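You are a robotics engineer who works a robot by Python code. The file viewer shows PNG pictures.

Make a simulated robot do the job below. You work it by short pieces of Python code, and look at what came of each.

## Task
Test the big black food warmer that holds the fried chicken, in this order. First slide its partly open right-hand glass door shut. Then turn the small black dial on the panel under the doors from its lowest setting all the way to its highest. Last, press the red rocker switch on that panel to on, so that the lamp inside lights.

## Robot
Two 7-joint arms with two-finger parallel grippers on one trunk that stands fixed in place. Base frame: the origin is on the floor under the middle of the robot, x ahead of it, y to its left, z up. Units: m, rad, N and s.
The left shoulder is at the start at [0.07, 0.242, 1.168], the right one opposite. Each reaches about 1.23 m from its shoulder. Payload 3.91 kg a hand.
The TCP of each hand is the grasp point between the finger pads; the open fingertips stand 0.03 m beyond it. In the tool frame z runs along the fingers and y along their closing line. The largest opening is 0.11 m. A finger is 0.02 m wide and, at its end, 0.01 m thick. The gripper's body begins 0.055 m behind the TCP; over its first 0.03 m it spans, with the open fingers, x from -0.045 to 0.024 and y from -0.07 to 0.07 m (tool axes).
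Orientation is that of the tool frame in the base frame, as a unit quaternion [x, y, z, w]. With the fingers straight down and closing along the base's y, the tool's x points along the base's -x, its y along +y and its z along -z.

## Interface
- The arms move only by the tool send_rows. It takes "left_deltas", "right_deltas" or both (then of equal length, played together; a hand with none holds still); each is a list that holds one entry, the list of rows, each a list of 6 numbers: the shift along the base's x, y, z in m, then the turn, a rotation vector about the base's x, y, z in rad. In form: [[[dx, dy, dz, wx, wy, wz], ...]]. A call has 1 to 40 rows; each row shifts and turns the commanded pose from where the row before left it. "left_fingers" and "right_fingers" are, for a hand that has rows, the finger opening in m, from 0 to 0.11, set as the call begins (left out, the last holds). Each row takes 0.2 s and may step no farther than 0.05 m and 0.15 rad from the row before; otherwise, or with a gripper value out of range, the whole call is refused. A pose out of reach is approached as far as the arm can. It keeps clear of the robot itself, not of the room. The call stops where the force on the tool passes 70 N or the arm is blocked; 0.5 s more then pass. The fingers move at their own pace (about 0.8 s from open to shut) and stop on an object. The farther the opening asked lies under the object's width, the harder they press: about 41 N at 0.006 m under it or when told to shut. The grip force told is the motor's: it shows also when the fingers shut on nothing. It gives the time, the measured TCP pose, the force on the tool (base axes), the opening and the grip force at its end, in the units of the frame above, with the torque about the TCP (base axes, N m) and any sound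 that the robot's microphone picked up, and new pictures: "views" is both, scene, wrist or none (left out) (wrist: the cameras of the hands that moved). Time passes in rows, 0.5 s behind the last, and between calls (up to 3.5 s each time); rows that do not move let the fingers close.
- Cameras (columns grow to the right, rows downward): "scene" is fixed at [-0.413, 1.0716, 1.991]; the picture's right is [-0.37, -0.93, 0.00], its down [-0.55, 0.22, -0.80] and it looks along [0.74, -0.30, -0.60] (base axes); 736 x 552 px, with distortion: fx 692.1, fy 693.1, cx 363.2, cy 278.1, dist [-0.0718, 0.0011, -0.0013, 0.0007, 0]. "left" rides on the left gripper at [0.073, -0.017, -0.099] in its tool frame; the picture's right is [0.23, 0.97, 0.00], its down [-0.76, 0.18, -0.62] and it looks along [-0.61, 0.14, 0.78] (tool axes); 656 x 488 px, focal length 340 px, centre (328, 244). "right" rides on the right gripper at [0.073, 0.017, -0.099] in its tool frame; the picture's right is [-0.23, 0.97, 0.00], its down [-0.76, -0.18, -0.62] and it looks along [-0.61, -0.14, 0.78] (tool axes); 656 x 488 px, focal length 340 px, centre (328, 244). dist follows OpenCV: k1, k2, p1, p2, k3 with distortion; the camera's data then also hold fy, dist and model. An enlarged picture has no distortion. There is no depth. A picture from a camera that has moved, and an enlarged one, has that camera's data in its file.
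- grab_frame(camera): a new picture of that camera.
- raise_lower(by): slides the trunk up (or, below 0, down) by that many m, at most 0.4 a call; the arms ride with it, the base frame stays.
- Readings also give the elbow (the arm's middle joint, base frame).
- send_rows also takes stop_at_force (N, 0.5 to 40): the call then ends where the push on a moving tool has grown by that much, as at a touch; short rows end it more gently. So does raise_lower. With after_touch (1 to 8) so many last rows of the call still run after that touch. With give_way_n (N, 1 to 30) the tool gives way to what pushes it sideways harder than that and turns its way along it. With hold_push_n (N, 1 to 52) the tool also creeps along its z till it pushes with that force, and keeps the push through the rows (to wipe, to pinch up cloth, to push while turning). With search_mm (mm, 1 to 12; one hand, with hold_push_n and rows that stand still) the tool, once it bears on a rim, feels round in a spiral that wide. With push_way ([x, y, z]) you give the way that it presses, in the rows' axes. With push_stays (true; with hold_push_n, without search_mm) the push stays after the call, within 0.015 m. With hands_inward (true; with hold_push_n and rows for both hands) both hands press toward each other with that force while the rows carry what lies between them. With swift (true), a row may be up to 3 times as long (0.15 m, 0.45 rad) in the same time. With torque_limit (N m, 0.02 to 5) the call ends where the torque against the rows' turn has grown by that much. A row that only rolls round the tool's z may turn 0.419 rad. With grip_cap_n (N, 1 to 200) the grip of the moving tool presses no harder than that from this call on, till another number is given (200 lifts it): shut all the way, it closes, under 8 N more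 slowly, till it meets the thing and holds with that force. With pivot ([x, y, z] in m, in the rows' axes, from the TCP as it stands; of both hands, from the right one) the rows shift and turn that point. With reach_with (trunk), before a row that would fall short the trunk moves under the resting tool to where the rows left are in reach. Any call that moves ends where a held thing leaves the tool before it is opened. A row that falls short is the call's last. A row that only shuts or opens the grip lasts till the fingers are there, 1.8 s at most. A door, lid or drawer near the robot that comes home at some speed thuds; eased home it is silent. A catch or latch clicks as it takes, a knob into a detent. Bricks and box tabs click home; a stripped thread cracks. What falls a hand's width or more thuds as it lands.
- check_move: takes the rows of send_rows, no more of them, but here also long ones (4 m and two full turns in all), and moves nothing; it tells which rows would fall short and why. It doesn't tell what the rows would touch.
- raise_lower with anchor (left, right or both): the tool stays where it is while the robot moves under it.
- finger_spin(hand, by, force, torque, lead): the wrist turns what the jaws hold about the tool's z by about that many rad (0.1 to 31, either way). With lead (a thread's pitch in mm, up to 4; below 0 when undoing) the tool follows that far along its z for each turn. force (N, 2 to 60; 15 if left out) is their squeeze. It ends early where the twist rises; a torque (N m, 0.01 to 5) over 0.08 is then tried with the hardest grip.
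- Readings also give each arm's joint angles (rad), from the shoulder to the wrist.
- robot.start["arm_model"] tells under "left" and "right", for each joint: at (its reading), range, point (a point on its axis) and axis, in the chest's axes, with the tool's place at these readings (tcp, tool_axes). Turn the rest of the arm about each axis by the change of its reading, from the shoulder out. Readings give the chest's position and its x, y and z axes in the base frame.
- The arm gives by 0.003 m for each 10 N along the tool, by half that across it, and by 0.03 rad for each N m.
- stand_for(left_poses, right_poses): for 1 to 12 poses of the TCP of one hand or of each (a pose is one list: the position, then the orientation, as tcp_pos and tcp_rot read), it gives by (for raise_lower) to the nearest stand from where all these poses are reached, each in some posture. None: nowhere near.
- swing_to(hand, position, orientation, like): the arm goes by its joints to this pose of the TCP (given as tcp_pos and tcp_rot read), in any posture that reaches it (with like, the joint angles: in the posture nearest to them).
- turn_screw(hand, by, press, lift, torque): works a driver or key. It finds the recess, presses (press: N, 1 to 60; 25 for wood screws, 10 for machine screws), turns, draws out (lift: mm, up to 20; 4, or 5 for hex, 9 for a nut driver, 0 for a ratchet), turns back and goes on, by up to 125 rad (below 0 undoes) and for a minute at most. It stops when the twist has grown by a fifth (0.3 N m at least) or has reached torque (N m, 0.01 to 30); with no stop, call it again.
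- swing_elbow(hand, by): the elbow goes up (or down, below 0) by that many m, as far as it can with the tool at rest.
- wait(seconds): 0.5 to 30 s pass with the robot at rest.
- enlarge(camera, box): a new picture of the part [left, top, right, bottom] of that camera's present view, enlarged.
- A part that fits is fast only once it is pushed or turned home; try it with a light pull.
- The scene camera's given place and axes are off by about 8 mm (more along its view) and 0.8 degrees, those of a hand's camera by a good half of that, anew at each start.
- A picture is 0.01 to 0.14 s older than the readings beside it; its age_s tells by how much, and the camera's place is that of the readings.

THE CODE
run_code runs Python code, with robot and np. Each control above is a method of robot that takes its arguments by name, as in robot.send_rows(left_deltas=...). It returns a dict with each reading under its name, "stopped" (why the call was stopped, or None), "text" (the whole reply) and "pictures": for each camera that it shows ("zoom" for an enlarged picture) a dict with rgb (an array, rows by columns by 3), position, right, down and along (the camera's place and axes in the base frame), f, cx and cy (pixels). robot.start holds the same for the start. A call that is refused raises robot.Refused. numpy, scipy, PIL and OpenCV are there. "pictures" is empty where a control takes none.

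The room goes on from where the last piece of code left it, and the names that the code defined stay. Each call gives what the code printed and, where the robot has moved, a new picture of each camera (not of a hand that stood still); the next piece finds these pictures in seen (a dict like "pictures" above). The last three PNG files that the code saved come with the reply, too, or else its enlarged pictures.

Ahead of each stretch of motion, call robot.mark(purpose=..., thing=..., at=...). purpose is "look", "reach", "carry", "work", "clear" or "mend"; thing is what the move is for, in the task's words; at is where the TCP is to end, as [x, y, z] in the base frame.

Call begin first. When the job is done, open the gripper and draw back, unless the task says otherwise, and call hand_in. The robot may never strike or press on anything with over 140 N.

Request:
begin()

```text
The code runs in /workdir/runs/start0.
t: 0.0
left_tcp_pos: [0.5134, 0.5466, 1.4129]
left_tcp_rot: [-0.002, 1.0, -0.001, 0.0]
left_ft_force: [0.6, 0.2, -0.2]
left_moment: [0.02, -0.02, 0.04]
left_finger_gap: 0.1099
left_grasp_force: 0.1
left_joint angles: [0.206, 2.15, 0.236, 1.852, 2.26, -1.794, 0.374]
left_elbow: [0.042, 0.6876, 1.4736]
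right_tcp_pos: [0.8752, 0.0103, 1.3655]
right_tcp_rot: [0.0, 1.0, 0.0, -0.001]
right_ft_force: [-0.1, 0.2, 0.2]
right_moment: [-0.01, 0.0, -0.03]
right_finger_gap: 0.11
right_grasp_force: 0.1
right_joint angles: [1.908, 0.253, -1.333, 1.127, -1.4, 1.988, -2.19]
right_elbow: [0.5703, -0.3434, 1.3532]
trunk travel left (down, up): [-0.613, 0.327]
chest position: [0.0099, 0.0049, 1.1677]
chest axes: [[1.0, 0.0, -0.008], [0.0, 1.0, -0.0036], [0.008, 0.0036, 1.0]]
at 0 s; pictures: scene, right, left
```

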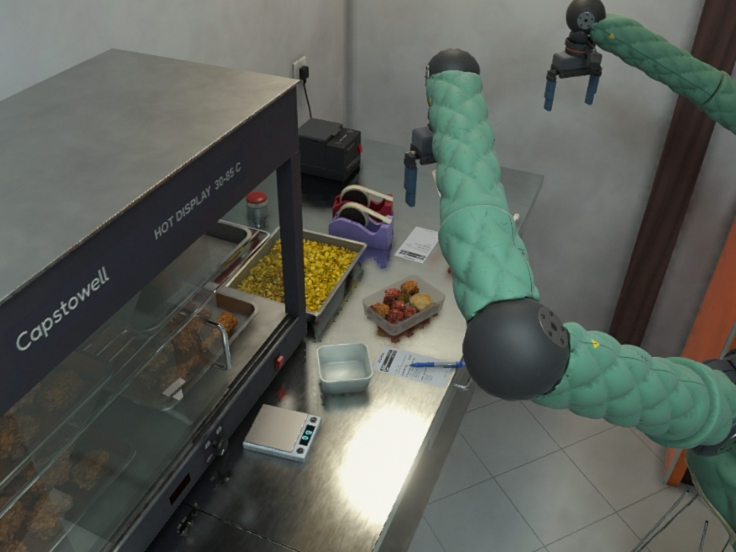

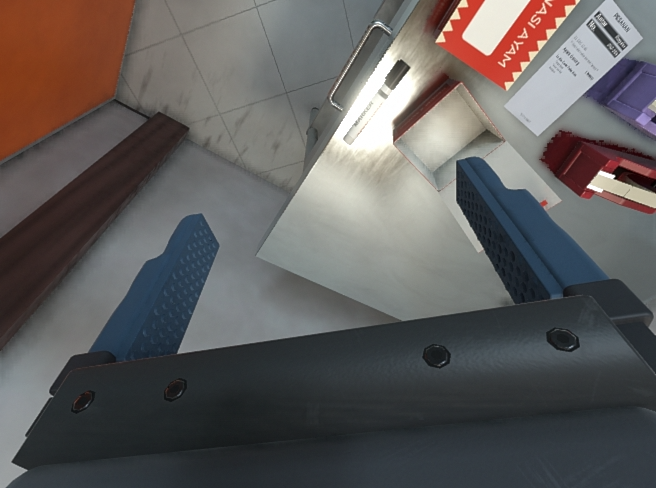

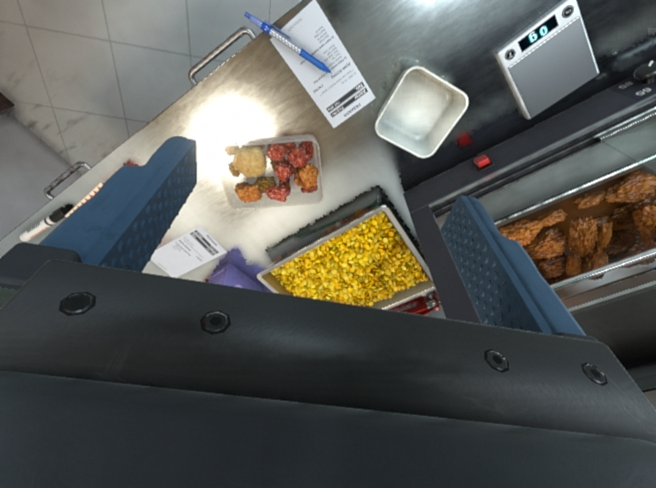

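```python
import json
s=robot.start
print(s.keys())
for k,v in s['pictures'].items():
    print(k,{a:b for a,b in v.items() if a!='rgb'})
print(s['arm_model'])
z1=robot.enlarge(camera='scene',box=[150,290,330,425])
z2=robot.enlarge(camera='scene',box=[150,400,270,520])
z3=robot.enlarge(camera='left',box=[456,30,656,230])
print({a:b for a,b in z1['pictures']['zoom'].items() if a!='rgb'})
```

```text
dict_keys(['stopped', 'text', 't', 'left_tcp_pos', 'left_tcp_rot', 'left_ft_force', 'left_moment', 'left_finger_gap', 'left_grasp_force', 'left_joint angles', 'left_elbow', 'right_tcp_pos', 'right_tcp_rot', 'right_ft_force', 'right_moment', 'right_finger_gap', 'right_grasp_force', 'right_joint angles', 'right_elbow', 'trunk travel left (down, up)', 'chest position', 'chest axes', 'pictures', 'arm_model'])
scene {'position': array([-0.413 ,  1.0716,  1.991 ]), 'right': array([-0.3701, -0.929 ,  0.    ]), 'down': array([-0.5549,  0.2211, -0.802 ]), 'along': array([ 0.745 , -0.2968, -0.5973]), 'f': 692.1, 'cx': 363.2, 'cy': 278.1, 'fy': 693.1, 'dist': array([-0.0718,  0.0011, -0.0013,  0.0007,  0.    ]), 'model': 'radial', 'age_s': 0.044}
right {'position': array([0.8013, 0.0271, 1.464 ]), 'right': array([ 0.2276,  0.9738, -0.0019]), 'down': array([ 0.7625, -0.177 ,  0.6224]), 'along': array([ 0.6057, -0.1431, -0.7828]), 'f': 339.7, 'cx': 328.0, 'cy': 244.0, 'age_s': 0.035}
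left {'position': array([0.4414, 0.5316, 1.5111]), 'right': array([-0.2276,  0.9737, -0.002 ]), 'down': array([0.7603, 0.1789, 0.6244]), 'along': array([ 0.6083,  0.1406, -0.7811]), 'f': 339.7, 'cx': 328.0, 'cy': 244.0, 'age_s': 0.039}
{'left': {'at': [0.20665, 2.15042, 0.23614, 1.85214, 2.2595, -1.7935, 0.37315], 'range': [[-1.15192, 2.96706], [-0.40143, 2.56563], [-2.56563, 2.56563], [0.03491, 2.51327], [-2.86234, 2.86234], [-2.00713, 2.00713], [-3.00197, 3.00197]], 'point': [[0.0606, 0.1516, 0.0018], [0.0606, 0.2383, 0.0021], [0.0416, 0.3737, 0.0894], [0.0312, 0.6849, 0.3079], [0.1809, 0.6564, 0.3684], [0.4881, 0.5355, 0.4475], [0.489, 0.5359, 0.3925]], 'axis': [[0.0, -1.0, -0.0036], [0.977, -0.0007, 0.2131], [0.1167, -0.8347, -0.5382], [0.4018, 0.5353, -0.743], [-0.9049, 0.3562, -0.2328], [-0.3635, -0.9315, -0.0123], [-0.0159, -0.007, 0.9998]], 'slides': [False, False, False, False, False, False, False], 'tcp': [0.4911, 0.5368, 0.2575], 'tool_axes': [[-0.9999, -0.001, -0.016], [-0.0011, 1.0, 0.007], [0.0159, 0.007, -0.9998]]}, 'right': {'at': [1.90747, 0.2522, -1.33361, 1.12783, -1.39958, 1.98723, -2.18986], 'range': [[-1.15192, 2.96706], [-0.40143, 2.56563], [-2.56563, 2.56563], [0.03491, 2.51327], [-2.86234, 2.86234], [-2.00713, 2.00713], [-3.00197, 3.00197]], 'point': [[0.0606, -0.1601, 0.0007], [0.0606, -0.2467, 0.0003], [0.2085, -0.2874, 0.0533], [0.559, -0.3474, 0.1882], [0.6711, -0.2523, 0.2609], [0.8494, -0.0005, 0.4024], [0.8502, -0.0001, 0.3474]], 'axis': [[0.0, -1.0, -0.0036], [0.3379, 0.0034, -0.9412], [0.9114, -0.2507, 0.3263], [-0.3837, -0.2308, 0.8941], [0.5252, 0.7419, 0.4169], [-0.8139, 0.581, -0.0087], [0.015, 0.006, -0.9999]], 'slides': [False, False, False, False, False, False, False], 'tcp': [0.8522, 0.0007, 0.2124], 'tool_axes': [[-0.9999, 0.0008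, -0.015], [0.0007, 1.0, 0.006], [0.015, 0.006, -0.9999]]}}
{'position': array([-0.413 ,  1.0716,  1.991 ]), 'right': array([-0.3701, -0.929 ,  0.    ]), 'down': array([-0.5549,  0.2211, -0.802 ]), 'along': array([ 0.745 , -0.2968, -0.5973]), 'f': 2788.8, 'cx': 869.3, 'cy': -47.9, 'age_s': 0.044}
at 0 s; pictures: 002_zoom.png, 003_zoom.png, 004_zoom.png
```

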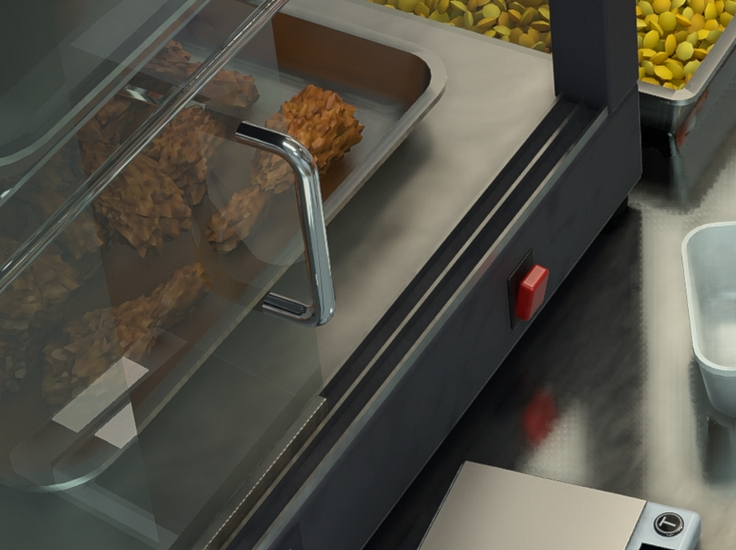

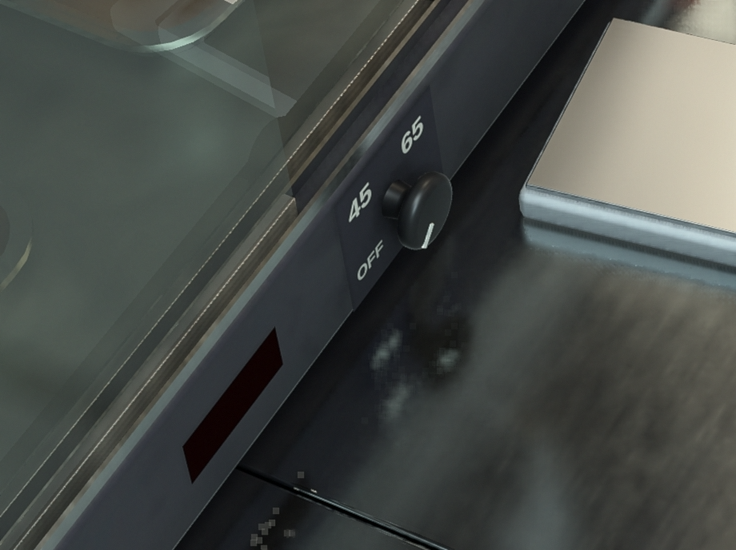

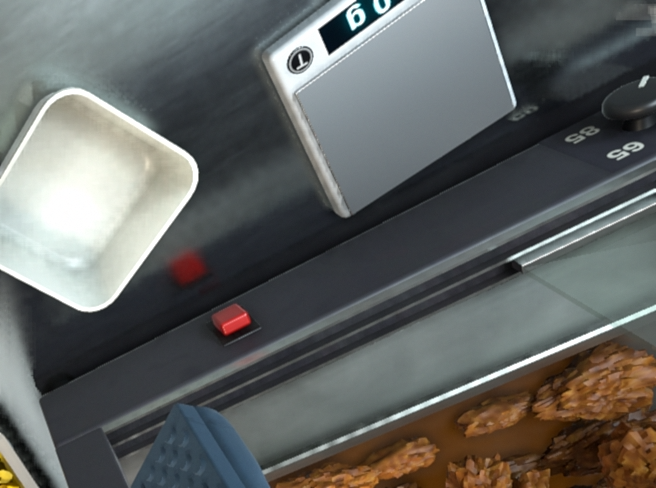

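```python
import cv2
from PIL import Image
from scipy.spatial.transform import Rotation as R
np.set_printoptions(precision=4,suppress=True)
Z1=z1['pictures']['zoom'];Z2=z2['pictures']['zoom'];Z3=z3['pictures']['zoom']
S0=s['pictures']['scene'];L0=s['pictures']['left'];R0=s['pictures']['right']
def ray(c,u,v):
    if 'dist' in c:
        K=np.array([[c['f'],0,c['cx']],[0,c.get('fy',c['f']),c['cy']],[0,0,1]])
        x,y=cv2.undistortPoints(np.array([[[u,v]]],float),K,np.array(c['dist'],float))[0,0]
    else:
        x=(u-c['cx'])/c['f'];y=(v-c['cy'])/c['f']
    d=x*np.array(c['right'])+y*np.array(c['down'])+np.array(c['along'])
    return np.array(c['position'],float),d/np.linalg.norm(d)
def tri(*obs):
    A=np.zeros((3,3));b=np.zeros(3);rs=[]
    for c,u,v in obs:
        o,d=ray(c,u,v);M=np.eye(3)-np.outer(d,d);A+=M;b+=M@o;rs.append((o,M))
    p=np.linalg.solve(A,b)
    return p,[round(float(np.linalg.norm(M@(p-o))),4) for o,M in rs]
def proj(c,p):
    q=np.array(p)-c['position'];x=q@c['right'];y=q@c['down'];z=q@c['along']
    x/=z;y/=z
    if 'dist' in c:
        k1,k2,p1,p2,k3=c['dist'];r2=x*x+y*y;k=1+k1*r2+k2*r2*r2
        x,y=x*k+2*p1*x*y+p2*(r2+2*x*x),y*k+p1*(r2+2*y*y)+2*p2*x*y
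    return np.array([c['f']*x+c['cx'],c.get('fy',c['f'])*y+c['cy']])
def onplane(c,u,v,p0,n):
    o,d=ray(c,u,v);n=np.array(n,float);return o+d*((np.array(p0)-o)@n)/(d@n)
def onz(c,u,v,z): return onplane(c,u,v,[0,0,z],[0,0,1])
print('switch',tri((Z1,533,291),(Z3,231,317)))
print('door rail end',tri((Z1,323,399),(Z3,520,267)))
print('T button',tri((Z1,668,524),(Z3,300,60)))
print('scale corner',tri((Z1,466,463),(Z3,348,212)))
print('scale corner2',tri((Z2,527,185),(Z3,516,103)))
print('65',tri((Z2,412,134),(Z3,626,152)))
print('dial mark',tri((Z2,428,236),(Z3,645,82)))
print('post base inner',tri((Z1,608,109),(Z3,103,427)))
print('panel corner top',tri((Z1,638,82),(Z3,54,448)))
print('panel corner bot',tri((Z1,641,176),(Z3,40,396)))
z4=robot.enlarge(camera='scene',box=[230,280,430,430])
z5=robot.enlarge(camera='scene',box=[0,0,368,276])
z6=robot.enlarge(camera='scene',box=[0,276,368,552])
```

```text
switch (array([0.6254, 0.8398, 0.9842]), [0.0069, 0.0069])
door rail end (array([0.5407, 0.9637, 1.0326]), [0.0069, 0.0069])
T button (array([0.4769, 0.8159, 0.9527]), [0.0073, 0.0073])
scale corner (array([0.5508, 0.8974, 0.9524]), [0.0079, 0.0079])
scale corner2 (array([0.4683, 0.9566, 0.9566]), [0.0085, 0.0085])
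65 (array([0.4733, 1.0006, 1.0033]), [0.0069, 0.0069])
dial mark (array([0.44  , 1.004 , 0.9782]), [0.0071, 0.0071])
post base inner (array([0.707 , 0.7719, 1.0223]), [0.0065, 0.0065])
panel corner top (array([0.7346, 0.7476, 1.014 ]), [0.005, 0.005])
panel corner bot (array([0.7316, 0.7488, 0.9473]), [0.0066, 0.0066])
at 0 s; pictures: 005_zoom.png, 006_zoom.png, 007_zoom.png
```

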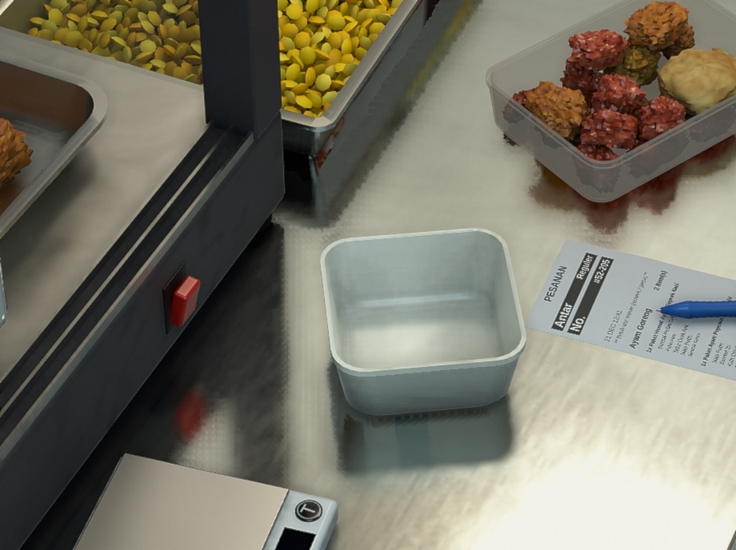

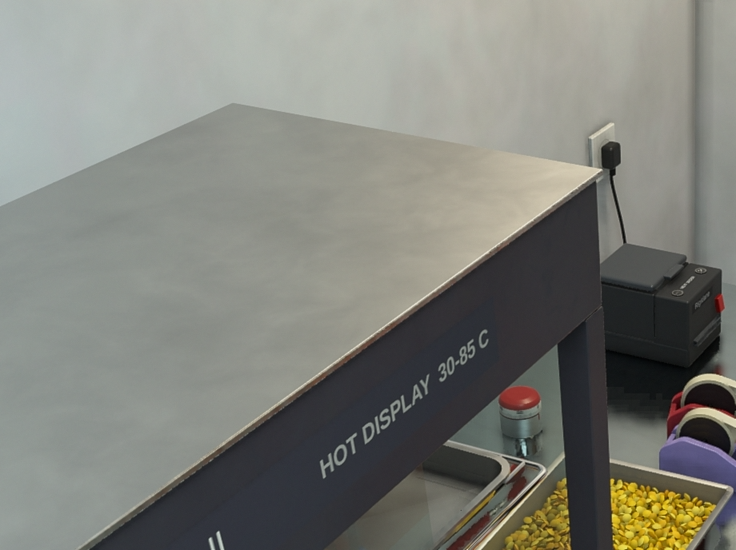

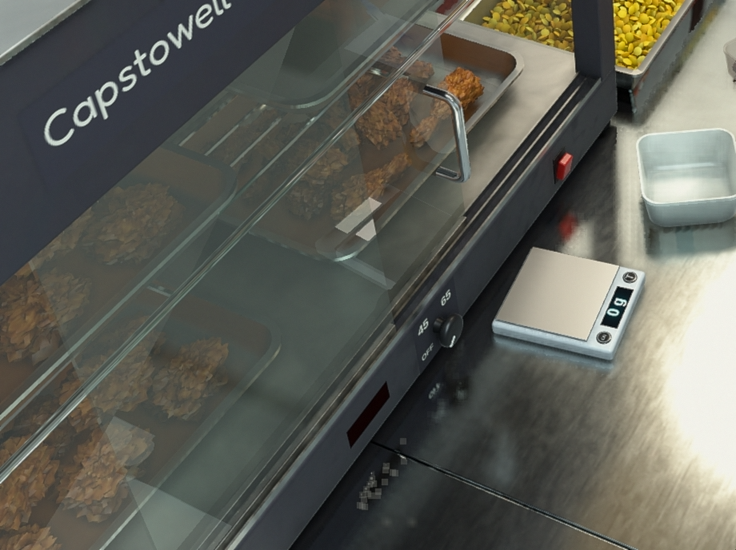

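```python
Z4=z4['pictures']['zoom'];Z5=z5['pictures']['zoom'];Z6=z6['pictures']['zoom']
# front direction from horizontal edges
for nm,c,a,b,z in [('top',Z5,(85,546),(602,171),1.5),('paneltop',Z6,(240,548),(600,88),1.02),('L bot',Z3,(40,396),(545,143),0.945),('L top',Z3,(118,458),(656,165),1.02)]:
    p=onz(c,*a,z);q=onz(c,*b,z);d=q-p;print(nm,p,q,np.degrees(np.arctan2(d[1],d[0])))
ang=np.radians(-44.3)
U=np.array([np.cos(ang),np.sin(ang),0]);N=np.array([-np.sin(ang),np.cos(ang),0]);Zv=np.array([0,0,1.])
O=np.array([0.4733,1.0006,0])
def W(p): p=np.array(p)-O;return np.array([p@U,p@N,p[2]])
def B(w): return O+w[0]*U+w[1]*N+w[2]*Zv
door=np.array([0.5407,0.9637,1.0326])
print('door',W(door))
a=onplane(Z1,240,132,door,N);b=onplane(Z1,266,305,door,N);print(W(a),W(b))
print('bar',W(onplane(Z1,305,175,a,U)),W(onplane(Z1,322,310,a,U)))
print('top corner',W(onplane(Z5,602,171,O,N)),W(onplane(Z5,601,308,O,N)))
for p in [[0.6254, 0.8398, 0.9842],[0.4769, 0.8159, 0.9527],[0.5508, 0.8974, 0.9524],[0.4683, 0.9566, 0.9566],[0.44  , 1.004 , 0.9782],[0.707 , 0.7719, 1.0223],[0.7346, 0.7476, 1.014 ]]: print(W(p))
z7=robot.enlarge(camera='scene',box=[500,0,660,120])
z8=robot.enlarge(camera='scene',box=[360,100,520,220])
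z9=robot.enlarge(camera='scene',box=[185,420,245,465])
```

```text
top [0.3541 1.1938 1.5   ] [0.8402 0.706  1.5   ] -45.1023534362077
paneltop [0.2729 1.2104 1.02  ] [0.7035 0.7791 1.02  ] -45.0569619231941
L bot [0.7268 0.7446 0.945 ] [0.4791 0.9918 0.945 ] 135.05995308381432
L top [0.7238 0.7889 1.02  ] [0.4698 1.0001 1.02  ] 140.2583710615252
door [0.074  0.0207 1.0326]
[0.0421 0.0207 1.2289] [0.039  0.0207 1.1313]
bar [ 0.0421 -0.0092  1.2149] [ 0.0421 -0.0067  1.1357]
top corner [ 0.3831 -0.      1.5363] [ 0.3649 -0.      1.4056]
[ 0.2212 -0.0089  0.9842]
[ 0.1316 -0.1297  0.9527]
[ 0.1275 -0.0197  0.9524]
[ 0.0272 -0.035   0.9566]
[-0.0262 -0.0208  0.9782]
[ 0.327  -0.0005  1.0223]
[0.3637 0.0014 1.014 ]
at 0 s; pictures: 008_zoom.png, 009_zoom.png, 010_zoom.png
```

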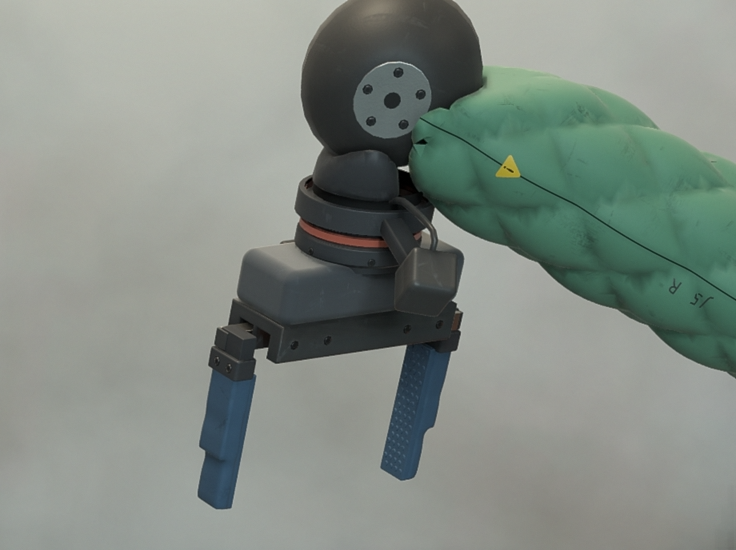

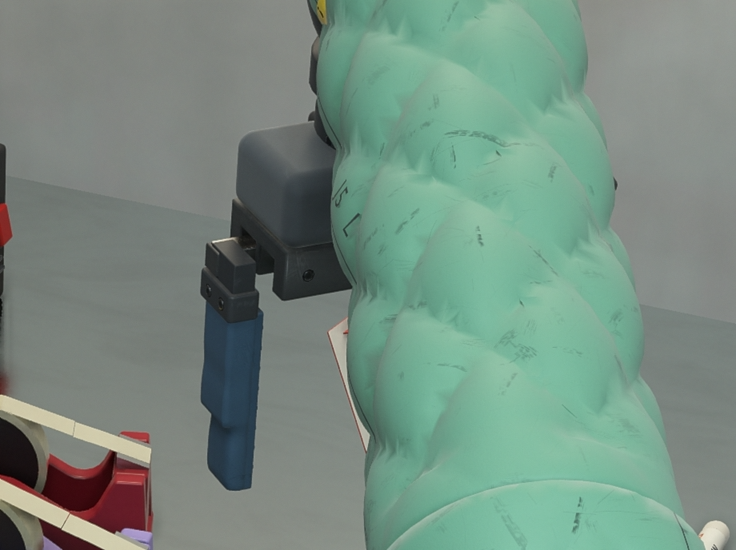

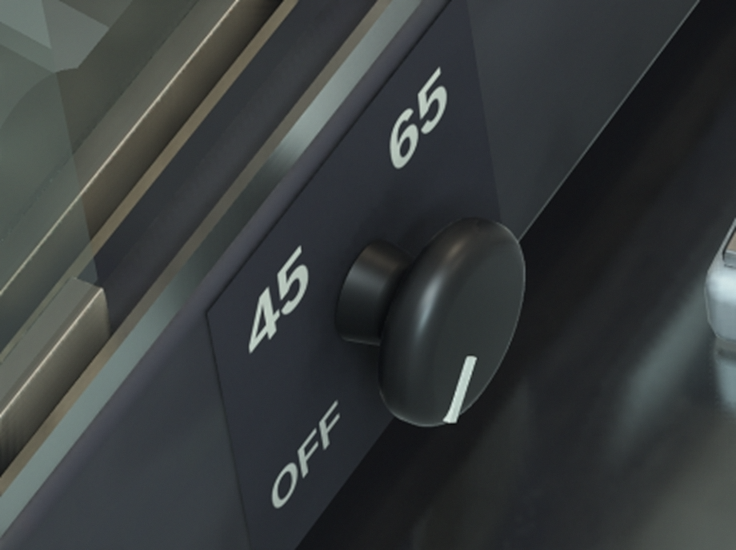

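```python
from scipy.optimize import least_squares
Z7=z7['pictures']['zoom'];Z8=z8['pictures']['zoom'];Z9=z9['pictures']['zoom']
ang=np.radians(-45.0)
U=np.array([np.cos(ang),np.sin(ang),0]);N=np.array([-np.sin(ang),np.cos(ang),0])
for h,c in [('right',Z7),('left',Z8)]:
    p=np.array(s[h+'_tcp_pos']);r=R.from_quat(s[h+'_tcp_rot'])
    for y in (0.065,0.055,-0.055,-0.065):
        for x in (0.01,-0.01):
            print(h,x,y,proj(c,p+r.apply([x,y,0.03])), proj(s['pictures'][h],p+r.apply([x,y,0.03])))
am=s['arm_model']['left']
def fk(q,chest=None,axes=None):
    chest=np.array(s['chest position'] if chest is None else chest);A=np.array(s['chest axes'] if axes is None else axes).T
    T=np.eye(4);pts=[]
    for i in range(7):
        pt=np.array(am['point'][i]);ax=np.array(am['axis'][i]);ax/=np.linalg.norm(ax)
        pts.append(chest+A@(T[:3,:3]@pt+T[:3,3]))
        Ri=R.from_rotvec(ax*(q[i]-am['at'][i])).as_matrix();Ti=np.eye(4);Ti[:3,:3]=Ri;Ti[:3,3]=pt-Ri@pt
        T=T@Ti
    return chest+A@(T[:3,:3]@np.array(am['tcp'])+T[:3,3]),A@T[:3,:3]@np.array(am['tool_axes']).T,np.array(pts)
print(fk(s['left_joint angles']))
def ori(tilt,roll=0,yaw=0):
    # camera on the outer/lower side; tilt: deg below horizontal; roll: deg clockwise about N
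    t=np.radians(tilt);z=np.cos(t)*N-np.sin(t)*Zv;y=-U;x=np.cross(y,z)
    return R.from_rotvec(Zv*np.radians(yaw))*R.from_rotvec(N*np.radians(roll))*R.from_matrix(np.array([x,y,z]).T)
print(ori(90).as_matrix(),ori(40).as_matrix())
lo,hi=np.array(am['range']).T
def ik(p,r,q0):
    def f(q):
        P,M,_=fk(q);return np.r_[(P-p)*10,(R.from_matrix(M)*r.inv()).as_rotvec()*3,0.02*(q-q0)]
    o=least_squares(f,np.clip(q0,lo+1e-3,hi-1e-3),bounds=(lo,hi));return o.x,np.linalg.norm(o.fun[:6])
q=np.array(s['left_joint angles'])
for w,t,ro in [([0.04,-0.14,1.25],40,0),([0.04,-0.02,1.2],40,0),([0.3,-0.02,1.2],40,0),([-0.02,-0.03,1.0],55,0),([-0.03,-0.03,1.0],55,-45),([-0.01,-0.03,1.0],55,45),([0.22,-0.03,1.01],45,0)]:
    q,e=ik(B(w),ori(t,ro),q);print(w,t,ro,q,round(e,4),W(fk(q)[2][3]))
```

```text
right 0.01 0.065 [237.481  498.7944] [486.3995 141.7924]
right -0.01 0.065 [216.3383 485.2334] [483.7871 186.1782]
right 0.01 0.055 [253.1388 496.0589] [459.9771 147.3804]
right -0.01 0.055 [231.893  482.5467] [459.5895 190.8658]
right 0.01 -0.055 [421.7122 466.6075] [202.7118 201.788 ]
right -0.01 -0.055 [399.3882 453.6165] [221.6896 236.9518]
right 0.01 -0.065 [436.7118 463.987 ] [181.9846 206.1715]
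right -0.01 -0.065 [414.2947 451.0418] [202.3395 240.7003]
left 0.01 0.065 [251.5072 488.6384] [473.889  200.9323]
left -0.01 0.065 [228.9426 463.5687] [453.4409 236.258 ]
left 0.01 0.055 [275.5291 483.489 ] [452.8442 196.5069]
left -0.01 0.055 [252.7229 458.5455] [433.8208 232.4788]
left 0.01 -0.055 [531.9982 428.5119] [192.0036 141.6569]
left -0.01 -0.055 [506.7054 404.8961] [192.9466 186.0808]
left 0.01 -0.065 [554.6295 423.6606] [165.2525 136.0316]
left -0.01 -0.065 [529.1254 400.1602] [168.4821 181.3684]
(array([0.5032, 0.5427, 1.4189]), array([[-1.    , -0.0019,  0.0066],
       [-0.0019,  1.    ,  0.0026],
       [-0.0067,  0.0027, -1.    ]]), array([[0.0705, 0.1565, 1.1685],
       [0.0705, 0.2432, 1.1685],
       [0.0523, 0.379 , 1.2554],
       [0.0438, 0.691 , 1.4727],
       [0.194 , 0.6628, 1.532 ],
       [0.5019, 0.5422, 1.609 ],
       [0.5023, 0.5424, 1.5539]]))
[[-0.7071 -0.7071  0.    ]
 [-0.7071  0.7071  0.    ]
 [-0.      0.     -1.    ]] [[-0.4545 -0.7071  0.5417]
 [-0.4545  0.7071  0.5417]
 [-0.766   0.     -0.6428]]
[0.04, -0.14, 1.25] 40 0 [ 0.8903  2.3261 -0.9206  2.0369  1.3625 -0.8195  0.9189] 0.0005 [-0.2239 -0.7096  1.4056]
[0.04, -0.02, 1.2] 40 0 [ 0.7973  2.1152 -0.9028  1.8013  1.2901 -0.7879  0.8811] 0.0 [-0.2048 -0.6003  1.3631]
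[0.3, -0.02, 1.2] 40 0 [ 0.1099  2.0565 -0.2177  1.8794  1.143  -0.9667  1.3381] 0.0003 [-0.0837 -0.4731  1.4163]
[-0.02, -0.03, 1.0] 55 0 [ 0.4347  2.1285 -1.0688  1.7259  1.5752 -0.4739  0.767 ] 0.0005 [-0.1515 -0.5493  1.4105]
[-0.03, -0.03, 1.0] 55 -45 [ 1.3851  2.0461 -1.607   1.5732  2.3904 -0.6073  0.1143] 0.0005 [-0.2505 -0.6176  1.2066]
[-0.01, -0.03, 1.0] 55 45 [ 1.1898  1.8628 -1.4092  1.8132  0.657  -1.4079  0.6805] 0.0004 [-0.2005 -0.5243  1.2187]
[0.22, -0.03, 1.01] 45 0 [ 1.3182  1.7438 -1.4019  1.9224  0.8671 -1.089   1.1815] 0.0001 [-0.1683 -0.4772  1.1887]
at 0 s; pictures: none, as the robot has not moved
```

```python
za=robot.enlarge(camera='left',box=[140,110,260,200])
zb=robot.enlarge(camera='left',box=[410,170,530,260])
ZA=za['pictures']['zoom'];ZB=zb['pictures']['zoom']
p=np.array(s['left_tcp_pos']);r=R.from_quat(s['left_tcp_rot'])
for y in (0.065,0.055,-0.055,-0.065):
    for x in (0.01,-0.01):
        print(x,y,proj(ZB if y>0 else ZA,p+r.apply([x,y,0.03])))
print(r.inv().apply(L0['position']-p),r.inv().apply([L0['right'],L0['down'],L0['along']]))
def adj(c,x):
    # x: shift and turn in camera axes
    M=np.array([c['right'],c['down'],c['along']]).T
    M2=M@R.from_rotvec(x[3:6]).as_matrix();d=dict(c)
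    d['position']=c['position']+M@x[:3];d['right'],d['down'],d['along']=M2.T
    return d
pr=np.array(s['right_tcp_pos']);rr=R.from_quat(s['right_tcp_rot'])
known=[(Z7,pr+rr.apply([0.01,0.065,0.03]),(217,510)),(Z7,pr+rr.apply([-0.01,0.065,0.03]),(197,497)),(Z7,pr+rr.apply([0.01,-0.055,0.03]),(402,481)),(Z7,pr+rr.apply([-0.01,-0.055,0.03]),(380,468)),
(Z8,p+r.apply([0.01,0.065,0.03]),(228,492)),(Z8,p+r.apply([-0.01,0.065,0.03]),(207,467)),(Z8,p+r.apply([0.01,0.055,0.03]),(252,488))]
pairs={'switch':((Z1,533,291),(Z3,231,317)),'rail':((Z1,323,399),(Z3,520,267)),'T':((Z1,668,524),(Z3,300,60)),'sc1':((Z1,466,463),(Z3,348,212)),'sc2':((Z2,527,185),(Z3,516,103)),'65':((Z2,412,134),(Z3,626,152)),'mark':((Z2,428,236),(Z3,645,82)),'post':((Z1,608,109),(Z3,103,427)),'pen':((Z4,660,310),(L0,331,72)),'paper':((Z4,567,240),(L0,333,128)),'paper2':((Z4,528,326),(L0,375,97))}
def f(x):
    res=list(x[:3]/0.008)+list(x[3:6]/0.01)+list(x[6:9]/0.003)+list(x[9:12]/0.006)
    for c,P,uv in known: res+=list((proj(adj(c,x[:6]),P)-uv)/c['f']/0.001)
    for k,(a,b) in pairs.items():
        ca=adj(a[0],x[:6]);cb=adj(b[0],x[6:]);o1,d1=ray(ca,*a[1:]);o2,d2=ray(cb,*b[1:]);n=np.cross(d1,d2)
        res.append((o1-o2)@n/np.linalg.norm(n)/0.0015)
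    return res
o=least_squares(f,np.zeros(12));X=o.x;print(X,o.fun)
for k,(a,b) in pairs.items():
    P,e=tri((adj(a[0],X[:6]),*a[1:]),(adj(b[0],X[6:]),*b[1:]));print(k,W(P),e)
    if k=='rail':door=P
c=adj(Z1,X[:6])
a=onplane(c,240,132,door,N);b=onplane(c,266,305,door,N);print(W(a),W(b))
print('bar',W(onplane(c,305,175,a,U)),W(onplane(c,322,310,a,U)))
print(W(p))
```

```text
0.01 0.065 [348.9873 167.6937]
-0.01 0.065 [238.1208 359.2243]
0.01 0.055 [234.8855 143.7001]
-0.01 0.055 [131.744  338.7337]
0.01 -0.055 [284.6487 171.7117]
-0.01 -0.055 [289.7619 412.5712]
0.01 -0.065 [139.6087 141.2124]
-0.01 -0.065 [157.1192 387.0211]
[ 0.0721 -0.0149 -0.0982] [[ 0.2237  0.9746  0.0001]
 [-0.761   0.1746 -0.6248]
 [-0.6089  0.1397  0.7808]]
[ 0.0013  0.0009 -0.0011  0.0011  0.0072 -0.0098 -0.001   0.0014 -0.0013
 -0.0029 -0.0022  0.0033] [ 0.163   0.1169 -0.1379  0.1083  0.7174 -0.977  -0.3234  0.4705 -0.4461
 -0.4868 -0.3687  0.5438  0.3774  0.1909  0.0856 -0.056  -0.0778 -0.1152
 -0.0938 -0.1782  0.0924  0.0726 -0.2987 -0.0029  0.1017 -0.208   0.145
 -0.0171 -0.0589  0.7941  1.1914 -0.6077 -0.6426  0.5317 -0.0487 -0.4711
 -0.7316]
switch [ 0.2248 -0.0141  0.9888] [0.0001, 0.0001]
rail [0.0782 0.0146 1.0354] [0.0, 0.0]
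T [ 0.1372 -0.1345  0.9562] [0.0, 0.0]
sc1 [ 0.1321 -0.0254  0.956 ] [0.0006, 0.0006]
sc2 [ 0.0323 -0.0411  0.9592] [0.0009, 0.0009]
65 [ 0.0048 -0.0065  1.0056] [0.0005, 0.0005]
mark [-0.021  -0.0275  0.9804] [0.0005, 0.0005]
post [ 0.3292 -0.0053  1.0283] [0.0004, 0.0004]
pen [ 0.3707 -0.2508  0.9453] [0.0, 0.0]
paper [ 0.4147 -0.1735  0.9365] [0.0004, 0.0004]
paper2 [ 0.3307 -0.182   0.9408] [0.0005, 0.0005]
[0.0494 0.0146 1.2223] [0.0483 0.0146 1.1226]
bar [ 0.0494 -0.0159  1.2091] [ 0.0494 -0.0146  1.1299]
[ 0.3494 -0.2927  1.4129]
at 0 s; pictures: 011_zoom.png, 012_zoom.png
```

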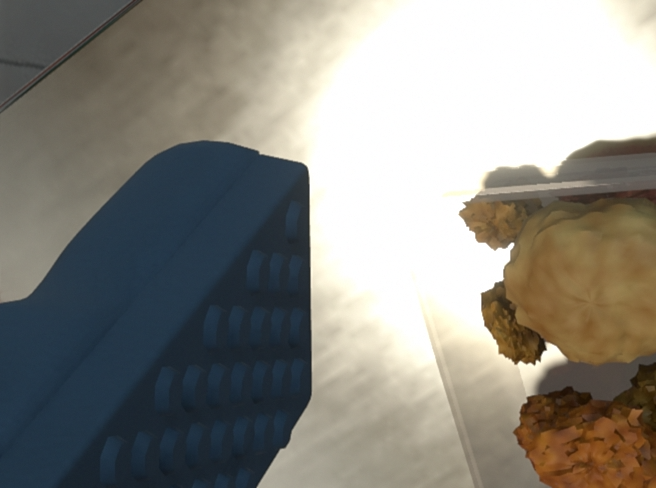

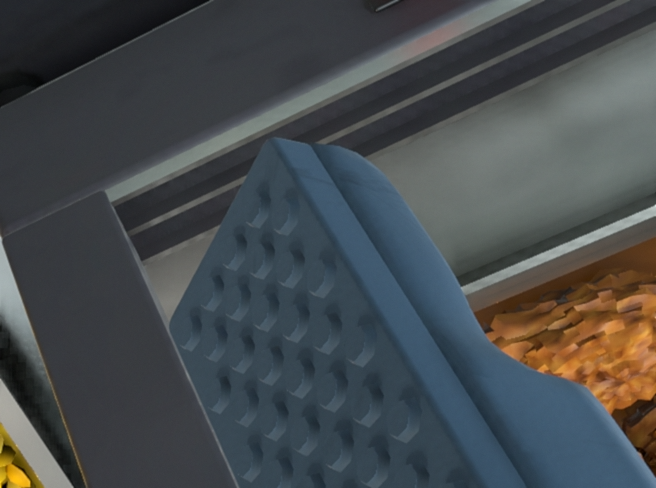

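```python
from scipy.spatial.transform import Slerp
cmd=[np.array(s['left_tcp_pos']),R.from_quat(s['left_tcp_rot'])]
def bez(P,t):
    P=[np.array(p,float) for p in P]
    while len(P)>1: P=[(1-t)*a+t*b for a,b in zip(P,P[1:])]
    return P[0]
def ease(t): return t*t*(3-2*t)
def curve(ctrl,r1,n,start=None,e=ease):
    p0,r0=start or cmd
    sl=Slerp([0,1],R.concatenate([r0,r1]))
    return [(bez([p0]+list(ctrl),e((i+1)/n)),sl(min(1,e((i+1)/n)))) for i in range(n)]
def rows(poses,start=None):
    p0,r0=start or cmd;out=[]
    for p,r in poses:
        out.append([float(v) for v in np.r_[p-p0,(r*r0.inv()).as_rotvec()]]);p0,r0=p,r
    return out
def show(o):
    F=np.array(o['left_ft_force']);M=np.array(o['left_moment'])
    print('t',o['t'],'stopped',o['stopped'],'W',W(o['left_tcp_pos']),'F(u,n,z)',np.array([F@U,F@N,F[2]]),'M',np.array([M@U,M@N,M[2]]),'gap',o['left_finger_gap'],o['left_grasp_force'],'q',o['left_joint angles'],'elbow',W(o['left_elbow']))
    for l in o['text'].split('\n'):
        if not l.startswith(('left_','right_','chest','trunk','t:')): print('  >',l)
def go(poses,**k):
    global last
    o=robot.send_rows(left_deltas=[rows(poses)],**k);last=o
    if o['stopped'] or 'give_way_n' in k or 'hold_push_n' in k: cmd[:]=[np.array(o['left_tcp_pos']),R.from_quat(o['left_tcp_rot'])]
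    else: cmd[:]=list(poses[-1])
    show(o);return o
ps=curve([B([0.10,-0.22,1.32]),B([0.049,-0.104,1.237])],ori(35),15)
c=robot.check_move(left_deltas=[rows(ps)]);print(c['text'])
print(np.linalg.norm(np.array(rows(ps))[:,:3],axis=1).max(),np.linalg.norm(np.array(rows(ps))[:,3:],axis=1).max())
```

```text
every row is in reach
0.04192260444223425 0.12169954229923731
at 0 s; pictures: scene
```

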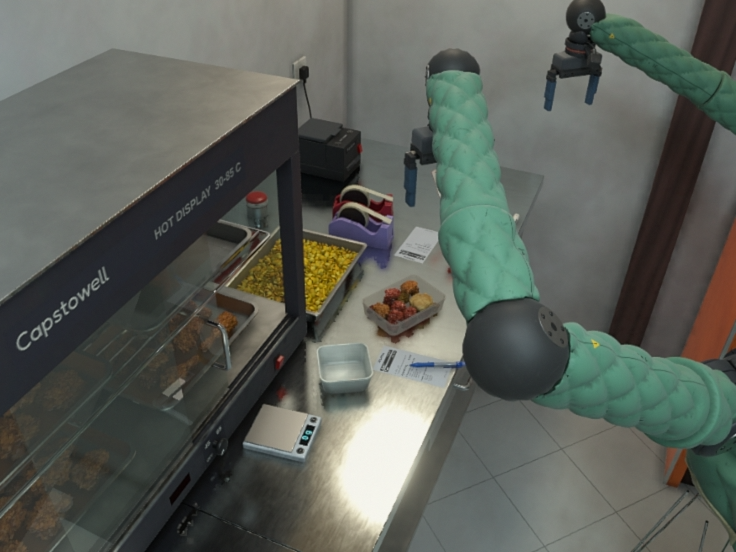

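```python
robot.mark(purpose='reach',thing='handle of the right-hand glass door',at=B([0.049,-0.030,1.185]).tolist())
o1=go(ps,left_fingers=0.05,views='wrist')
L1=o1['pictures']['left']
```

```text
t 4.3 stopped None W [ 0.0486 -0.106   1.2379] F(u,n,z) [-0.1414 -0.1414 -0.2   ] M [-0.0071  0.0071  0.02  ] gap 0.05 0.0 q [1.07, 2.204, -0.981, 2.028, 1.162, -0.908, 0.962] elbow [-0.2461 -0.6763  1.3289]
  > left joints allow a turn about the tool's z of: [4.363, -2.269]
at 4 s; pictures: scene, left
```

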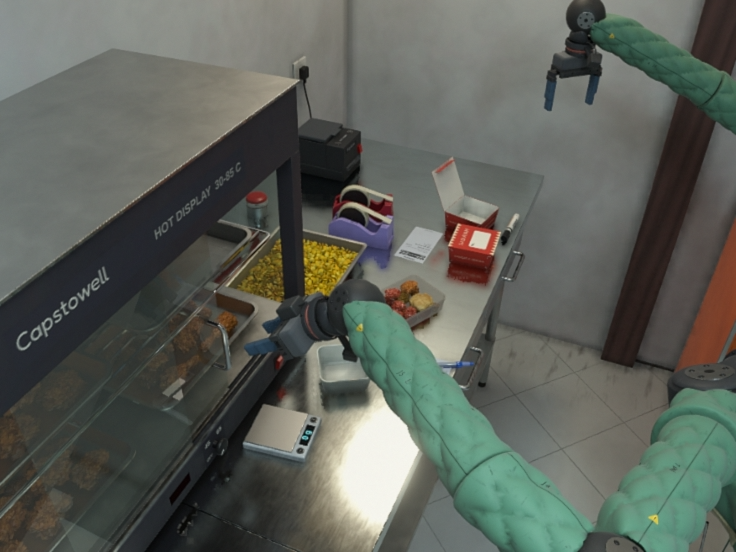

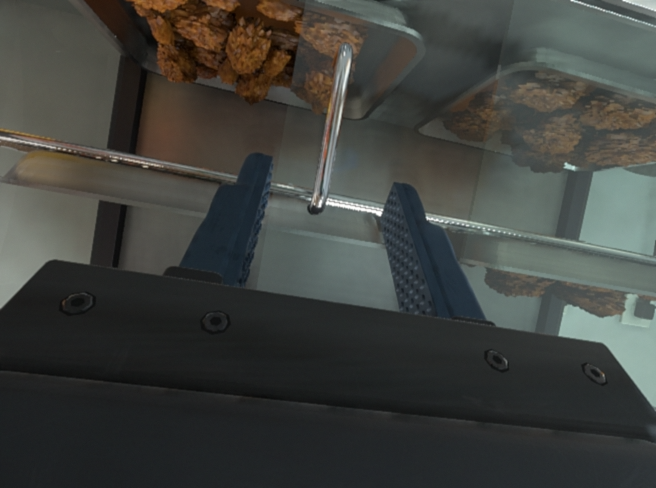

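```python
knownL=[(ZB,p+r.apply([0.01,0.055,0.03]),(273,136)),(ZB,p+r.apply([-0.01,0.055,0.03]),(168,330)),(ZA,p+r.apply([0.01,-0.055,0.03]),(309,164)),(ZA,p+r.apply([-0.01,-0.055,0.03]),(312,402))]
zc=robot.enlarge(camera='left',box=[200,10,490,226]);ZC=zc['pictures']['zoom']
zd=robot.enlarge(camera='scene',box=[190,290,320,388]);ZD=zd['pictures']['zoom']
def f(x):
    res=list(x[:3]/0.008)+list(x[3:6]/0.01)+list(x[6:9]/0.003)+list(x[9:12]/0.006)
    for c,P,uv in known: res+=list((proj(adj(c,x[:6]),P)-uv)/c['f']/0.001)
    for c,P,uv in knownL: res+=list((proj(adj(c,x[6:]),P)-uv)/c['f']/0.003)
    for k,(a,b) in pairs.items():
        ca=A(a[0],x);cb=A(b[0],x);o1_,d1=ray(ca,*a[1:]);o2_,d2=ray(cb,*b[1:]);n=np.cross(d1,d2)
        res.append((o1_-o2_)@n/np.linalg.norm(n)/0.0015)
    return res
def A(c,x=None):
    x=X if x is None else x
    return adj(c,x[:6] if c['position'][2]>1.9 else x[6:])
def T(*obs):
    P,e=tri(*[(A(c),u,v) for c,u,v in obs]);return W(P),e
o=least_squares(f,np.zeros(12));X=o.x;print(X,o.fun)
for k,v in pairs.items(): print(k,T(*v))
print(T((Z1,298,160),(L1,317,205)),T((Z1,320,315),(L1,346,50)))
```

```text
[ 0.0005 -0.0004 -0.0013 -0.0003  0.0081 -0.0119 -0.002  -0.0001  0.0014
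 -0.0037 -0.0034  0.003 ] [ 0.0625 -0.0546 -0.1588 -0.0341  0.8114 -1.1854 -0.6505 -0.024   0.462
 -0.6161 -0.5696  0.4965  0.4277  0.176   0.1448 -0.0961 -0.0314 -0.0117
 -0.0376 -0.1004  0.0349 -0.0354 -0.346  -0.1417  0.0448 -0.3025 -0.0548
 -0.5879 -0.307   0.0597  0.0115 -0.3107  0.2933  0.7208  0.2447  0.1963
 -0.1279  0.8089  1.2    -0.4754 -0.5828  0.7269 -0.2884 -0.5936 -0.8699]
switch (array([ 0.2267, -0.0138,  0.9855]), [0.0002, 0.0002])
rail (array([0.0801, 0.0151, 1.0318]), [0.0001, 0.0001])
T (array([ 0.1392, -0.1345,  0.9529]), [0.0001, 0.0001])
sc1 (array([ 0.134 , -0.0251,  0.9524]), [0.0006, 0.0006])
sc2 (array([ 0.0341, -0.0408,  0.9555]), [0.0009, 0.0009])
65 (array([ 0.0066, -0.006 ,  1.0018]), [0.0004, 0.0004])
mark (array([-0.0193, -0.027 ,  0.9765]), [0.0004, 0.0004])
post (array([ 0.3312, -0.005 ,  1.0252]), [0.0005, 0.0005])
pen (array([ 0.3726, -0.2511,  0.943 ]), [0.0002, 0.0002])
paper (array([ 0.4166, -0.1738,  0.934 ]), [0.0004, 0.0004])
paper2 (array([ 0.3327, -0.1822,  0.9382]), [0.0007, 0.0007])
(array([ 0.0467, -0.0169,  1.2217]), [0.0022, 0.0022]) (array([ 0.0473, -0.0154,  1.1283]), [0.0003, 0.0003])
at 4 s; pictures: 017_zoom.png, 018_zoom.png
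```

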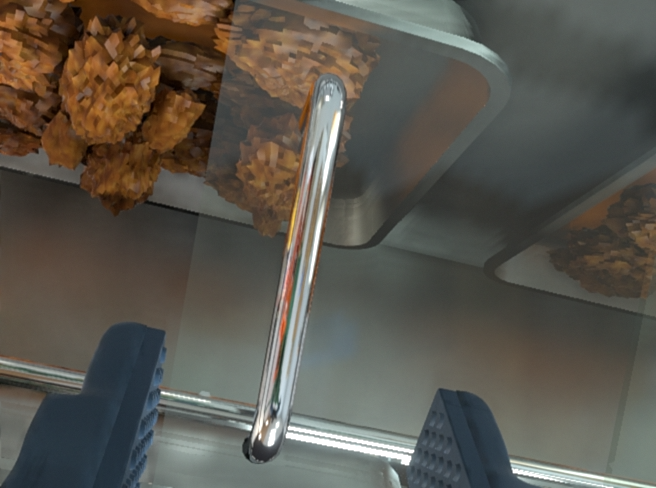

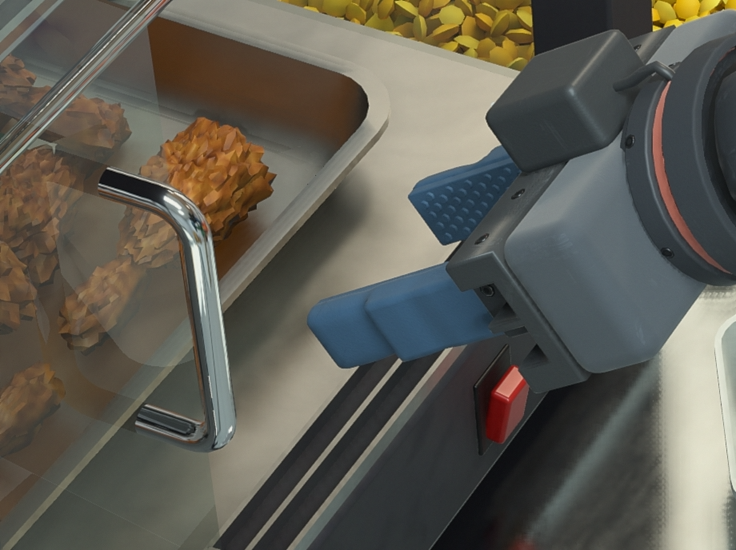

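```python
g=B([0.0472,-0.029,1.185])
robot.mark(purpose='reach',thing='handle of the right-hand glass door',at=g.tolist())
o2=go(curve([g],ori(35),5),left_fingers=0.035)
o3=go([tuple(cmd)],left_fingers=0.0,grip_cap_n=14,views='wrist')
```

```text
t 5.7 stopped None W [ 0.0482 -0.0322  1.1866] F(u,n,z) [-0.1414  0.2828  0.8   ] M [-0.0424 -0.0283  0.    ] gap 0.0349 0.1 q [1.03, 2.086, -1.035, 1.894, 1.082, -0.843, 0.969] elbow [-0.2319 -0.6152  1.3083]
  > left joints allow a turn about the tool's z of: [5.76, -2.269]
t 7.8 stopped None W [ 0.0464 -0.0305  1.1855] F(u,n,z) [-2.8284  0.     -0.2   ] M [ 0.0919 -0.1344  0.06  ] gap 0.01 16.2 q [1.028, 2.084, -1.033, 1.892, 1.086, -0.845, 0.969] elbow [-0.2314 -0.6129  1.3062]
  > left joints allow a turn about the tool's z of: [5.76, -2.269]
at 8 s; pictures: scene, left
```

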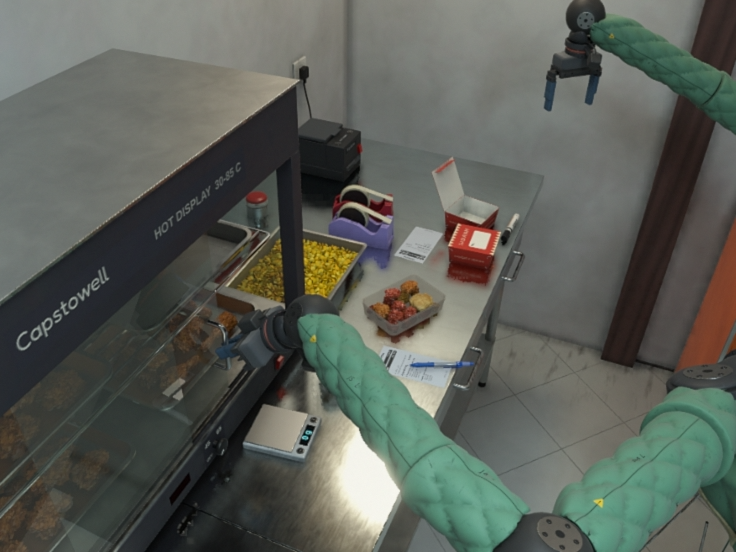

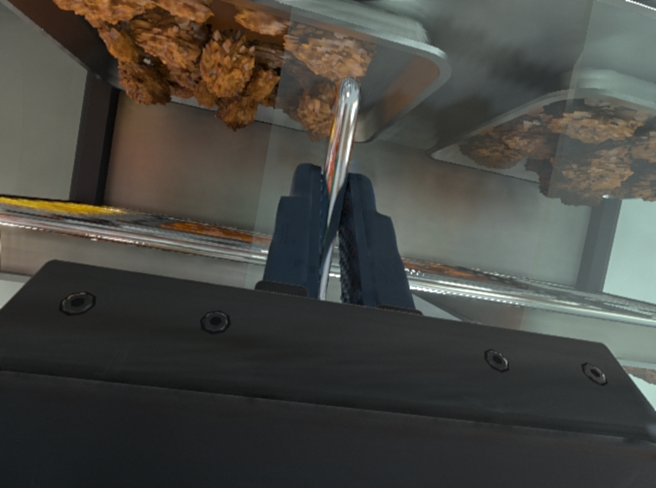

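```python
robot.mark(purpose='work',thing='right-hand glass door, slide shut',at=B([0.298,-0.029,1.185]).tolist())
o4=go(curve([cmd[0]+U*0.23],cmd[1],14),views='wrist')
L4=o4['pictures']['left']
ze=robot.enlarge(camera='scene',box=[220,200,380,360]);ZE=ze['pictures']['zoom']
```

```text
t 11.0 stopped None W [ 0.2758 -0.0319  1.1851] F(u,n,z) [-3.182  -3.0406  0.9   ] M [-0.1131 -0.0849  0.08  ] gap 0.01 16.9 q [0.951, 1.703, -0.75, 1.972, 0.85, -1.288, 1.162] elbow [-0.1473 -0.4533  1.2183]
  > left joints allow a turn about the tool's z of: [4.887, -1.745]
at 11 s; pictures: scene, left, 023_zoom.png
```

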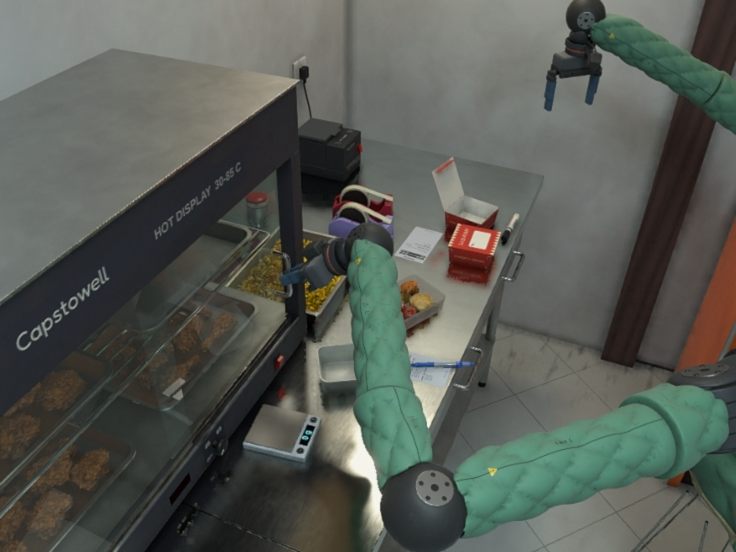

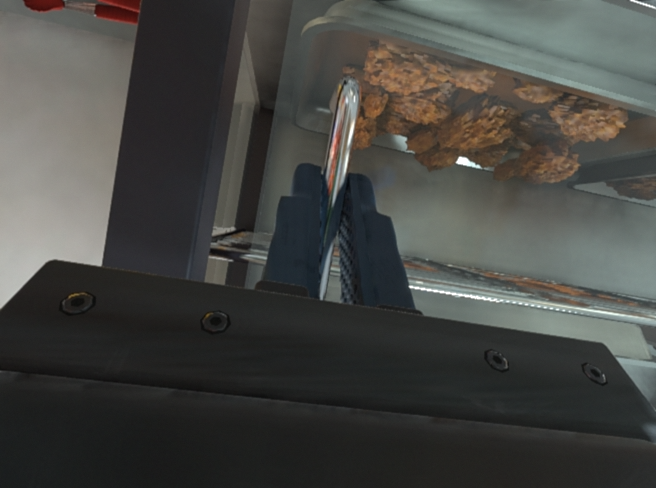

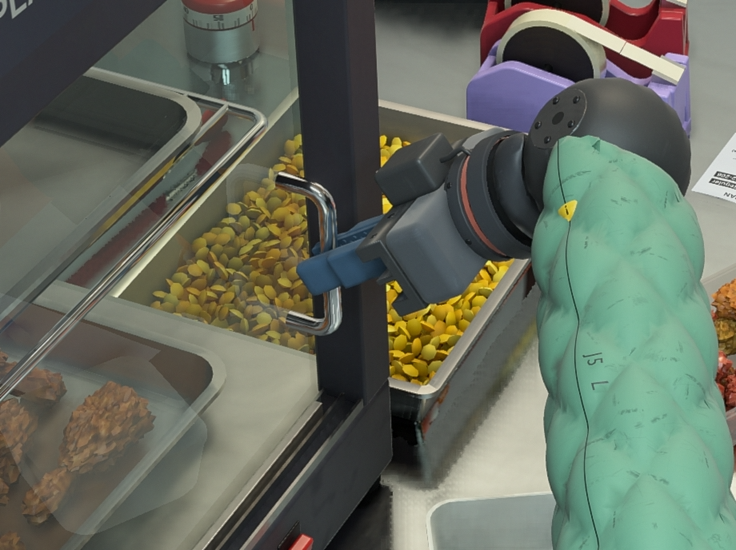

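```python
lin=lambda t:t
o5=go(curve([cmd[0]+U*0.034-N*0.0005],cmd[1],11,e=lin),stop_at_force=6,views='wrist')
zf=robot.enlarge(camera='scene',box=[255,290,325,345]);ZF=zf['pictures']['zoom']
```

```text
t 13.1 stopped stopped in row 8 (left hand): the force on the tool changed by as much as was asked; the commanded pose now lies on the row's line, as far along as the tool got W [ 0.2956 -0.032   1.1843] F(u,n,z) [-2.4042 -2.4042 -0.3   ] M [-0.1131 -0.0283  0.03  ] gap 0.01 16.4 q [0.953, 1.66, -0.731, 1.97, 0.829, -1.332, 1.162] elbow [-0.1327 -0.4424  1.2048]
  > left joints allow a turn about the tool's z of: [4.189, -1.745]
  > heard: thud
  > stopped in row 8 (left hand): the force on the tool changed by as much as was asked; the commanded pose now lies on the row's line, as far along as the tool got
at 13 s; pictures: scene, left, 026_zoom.png
```

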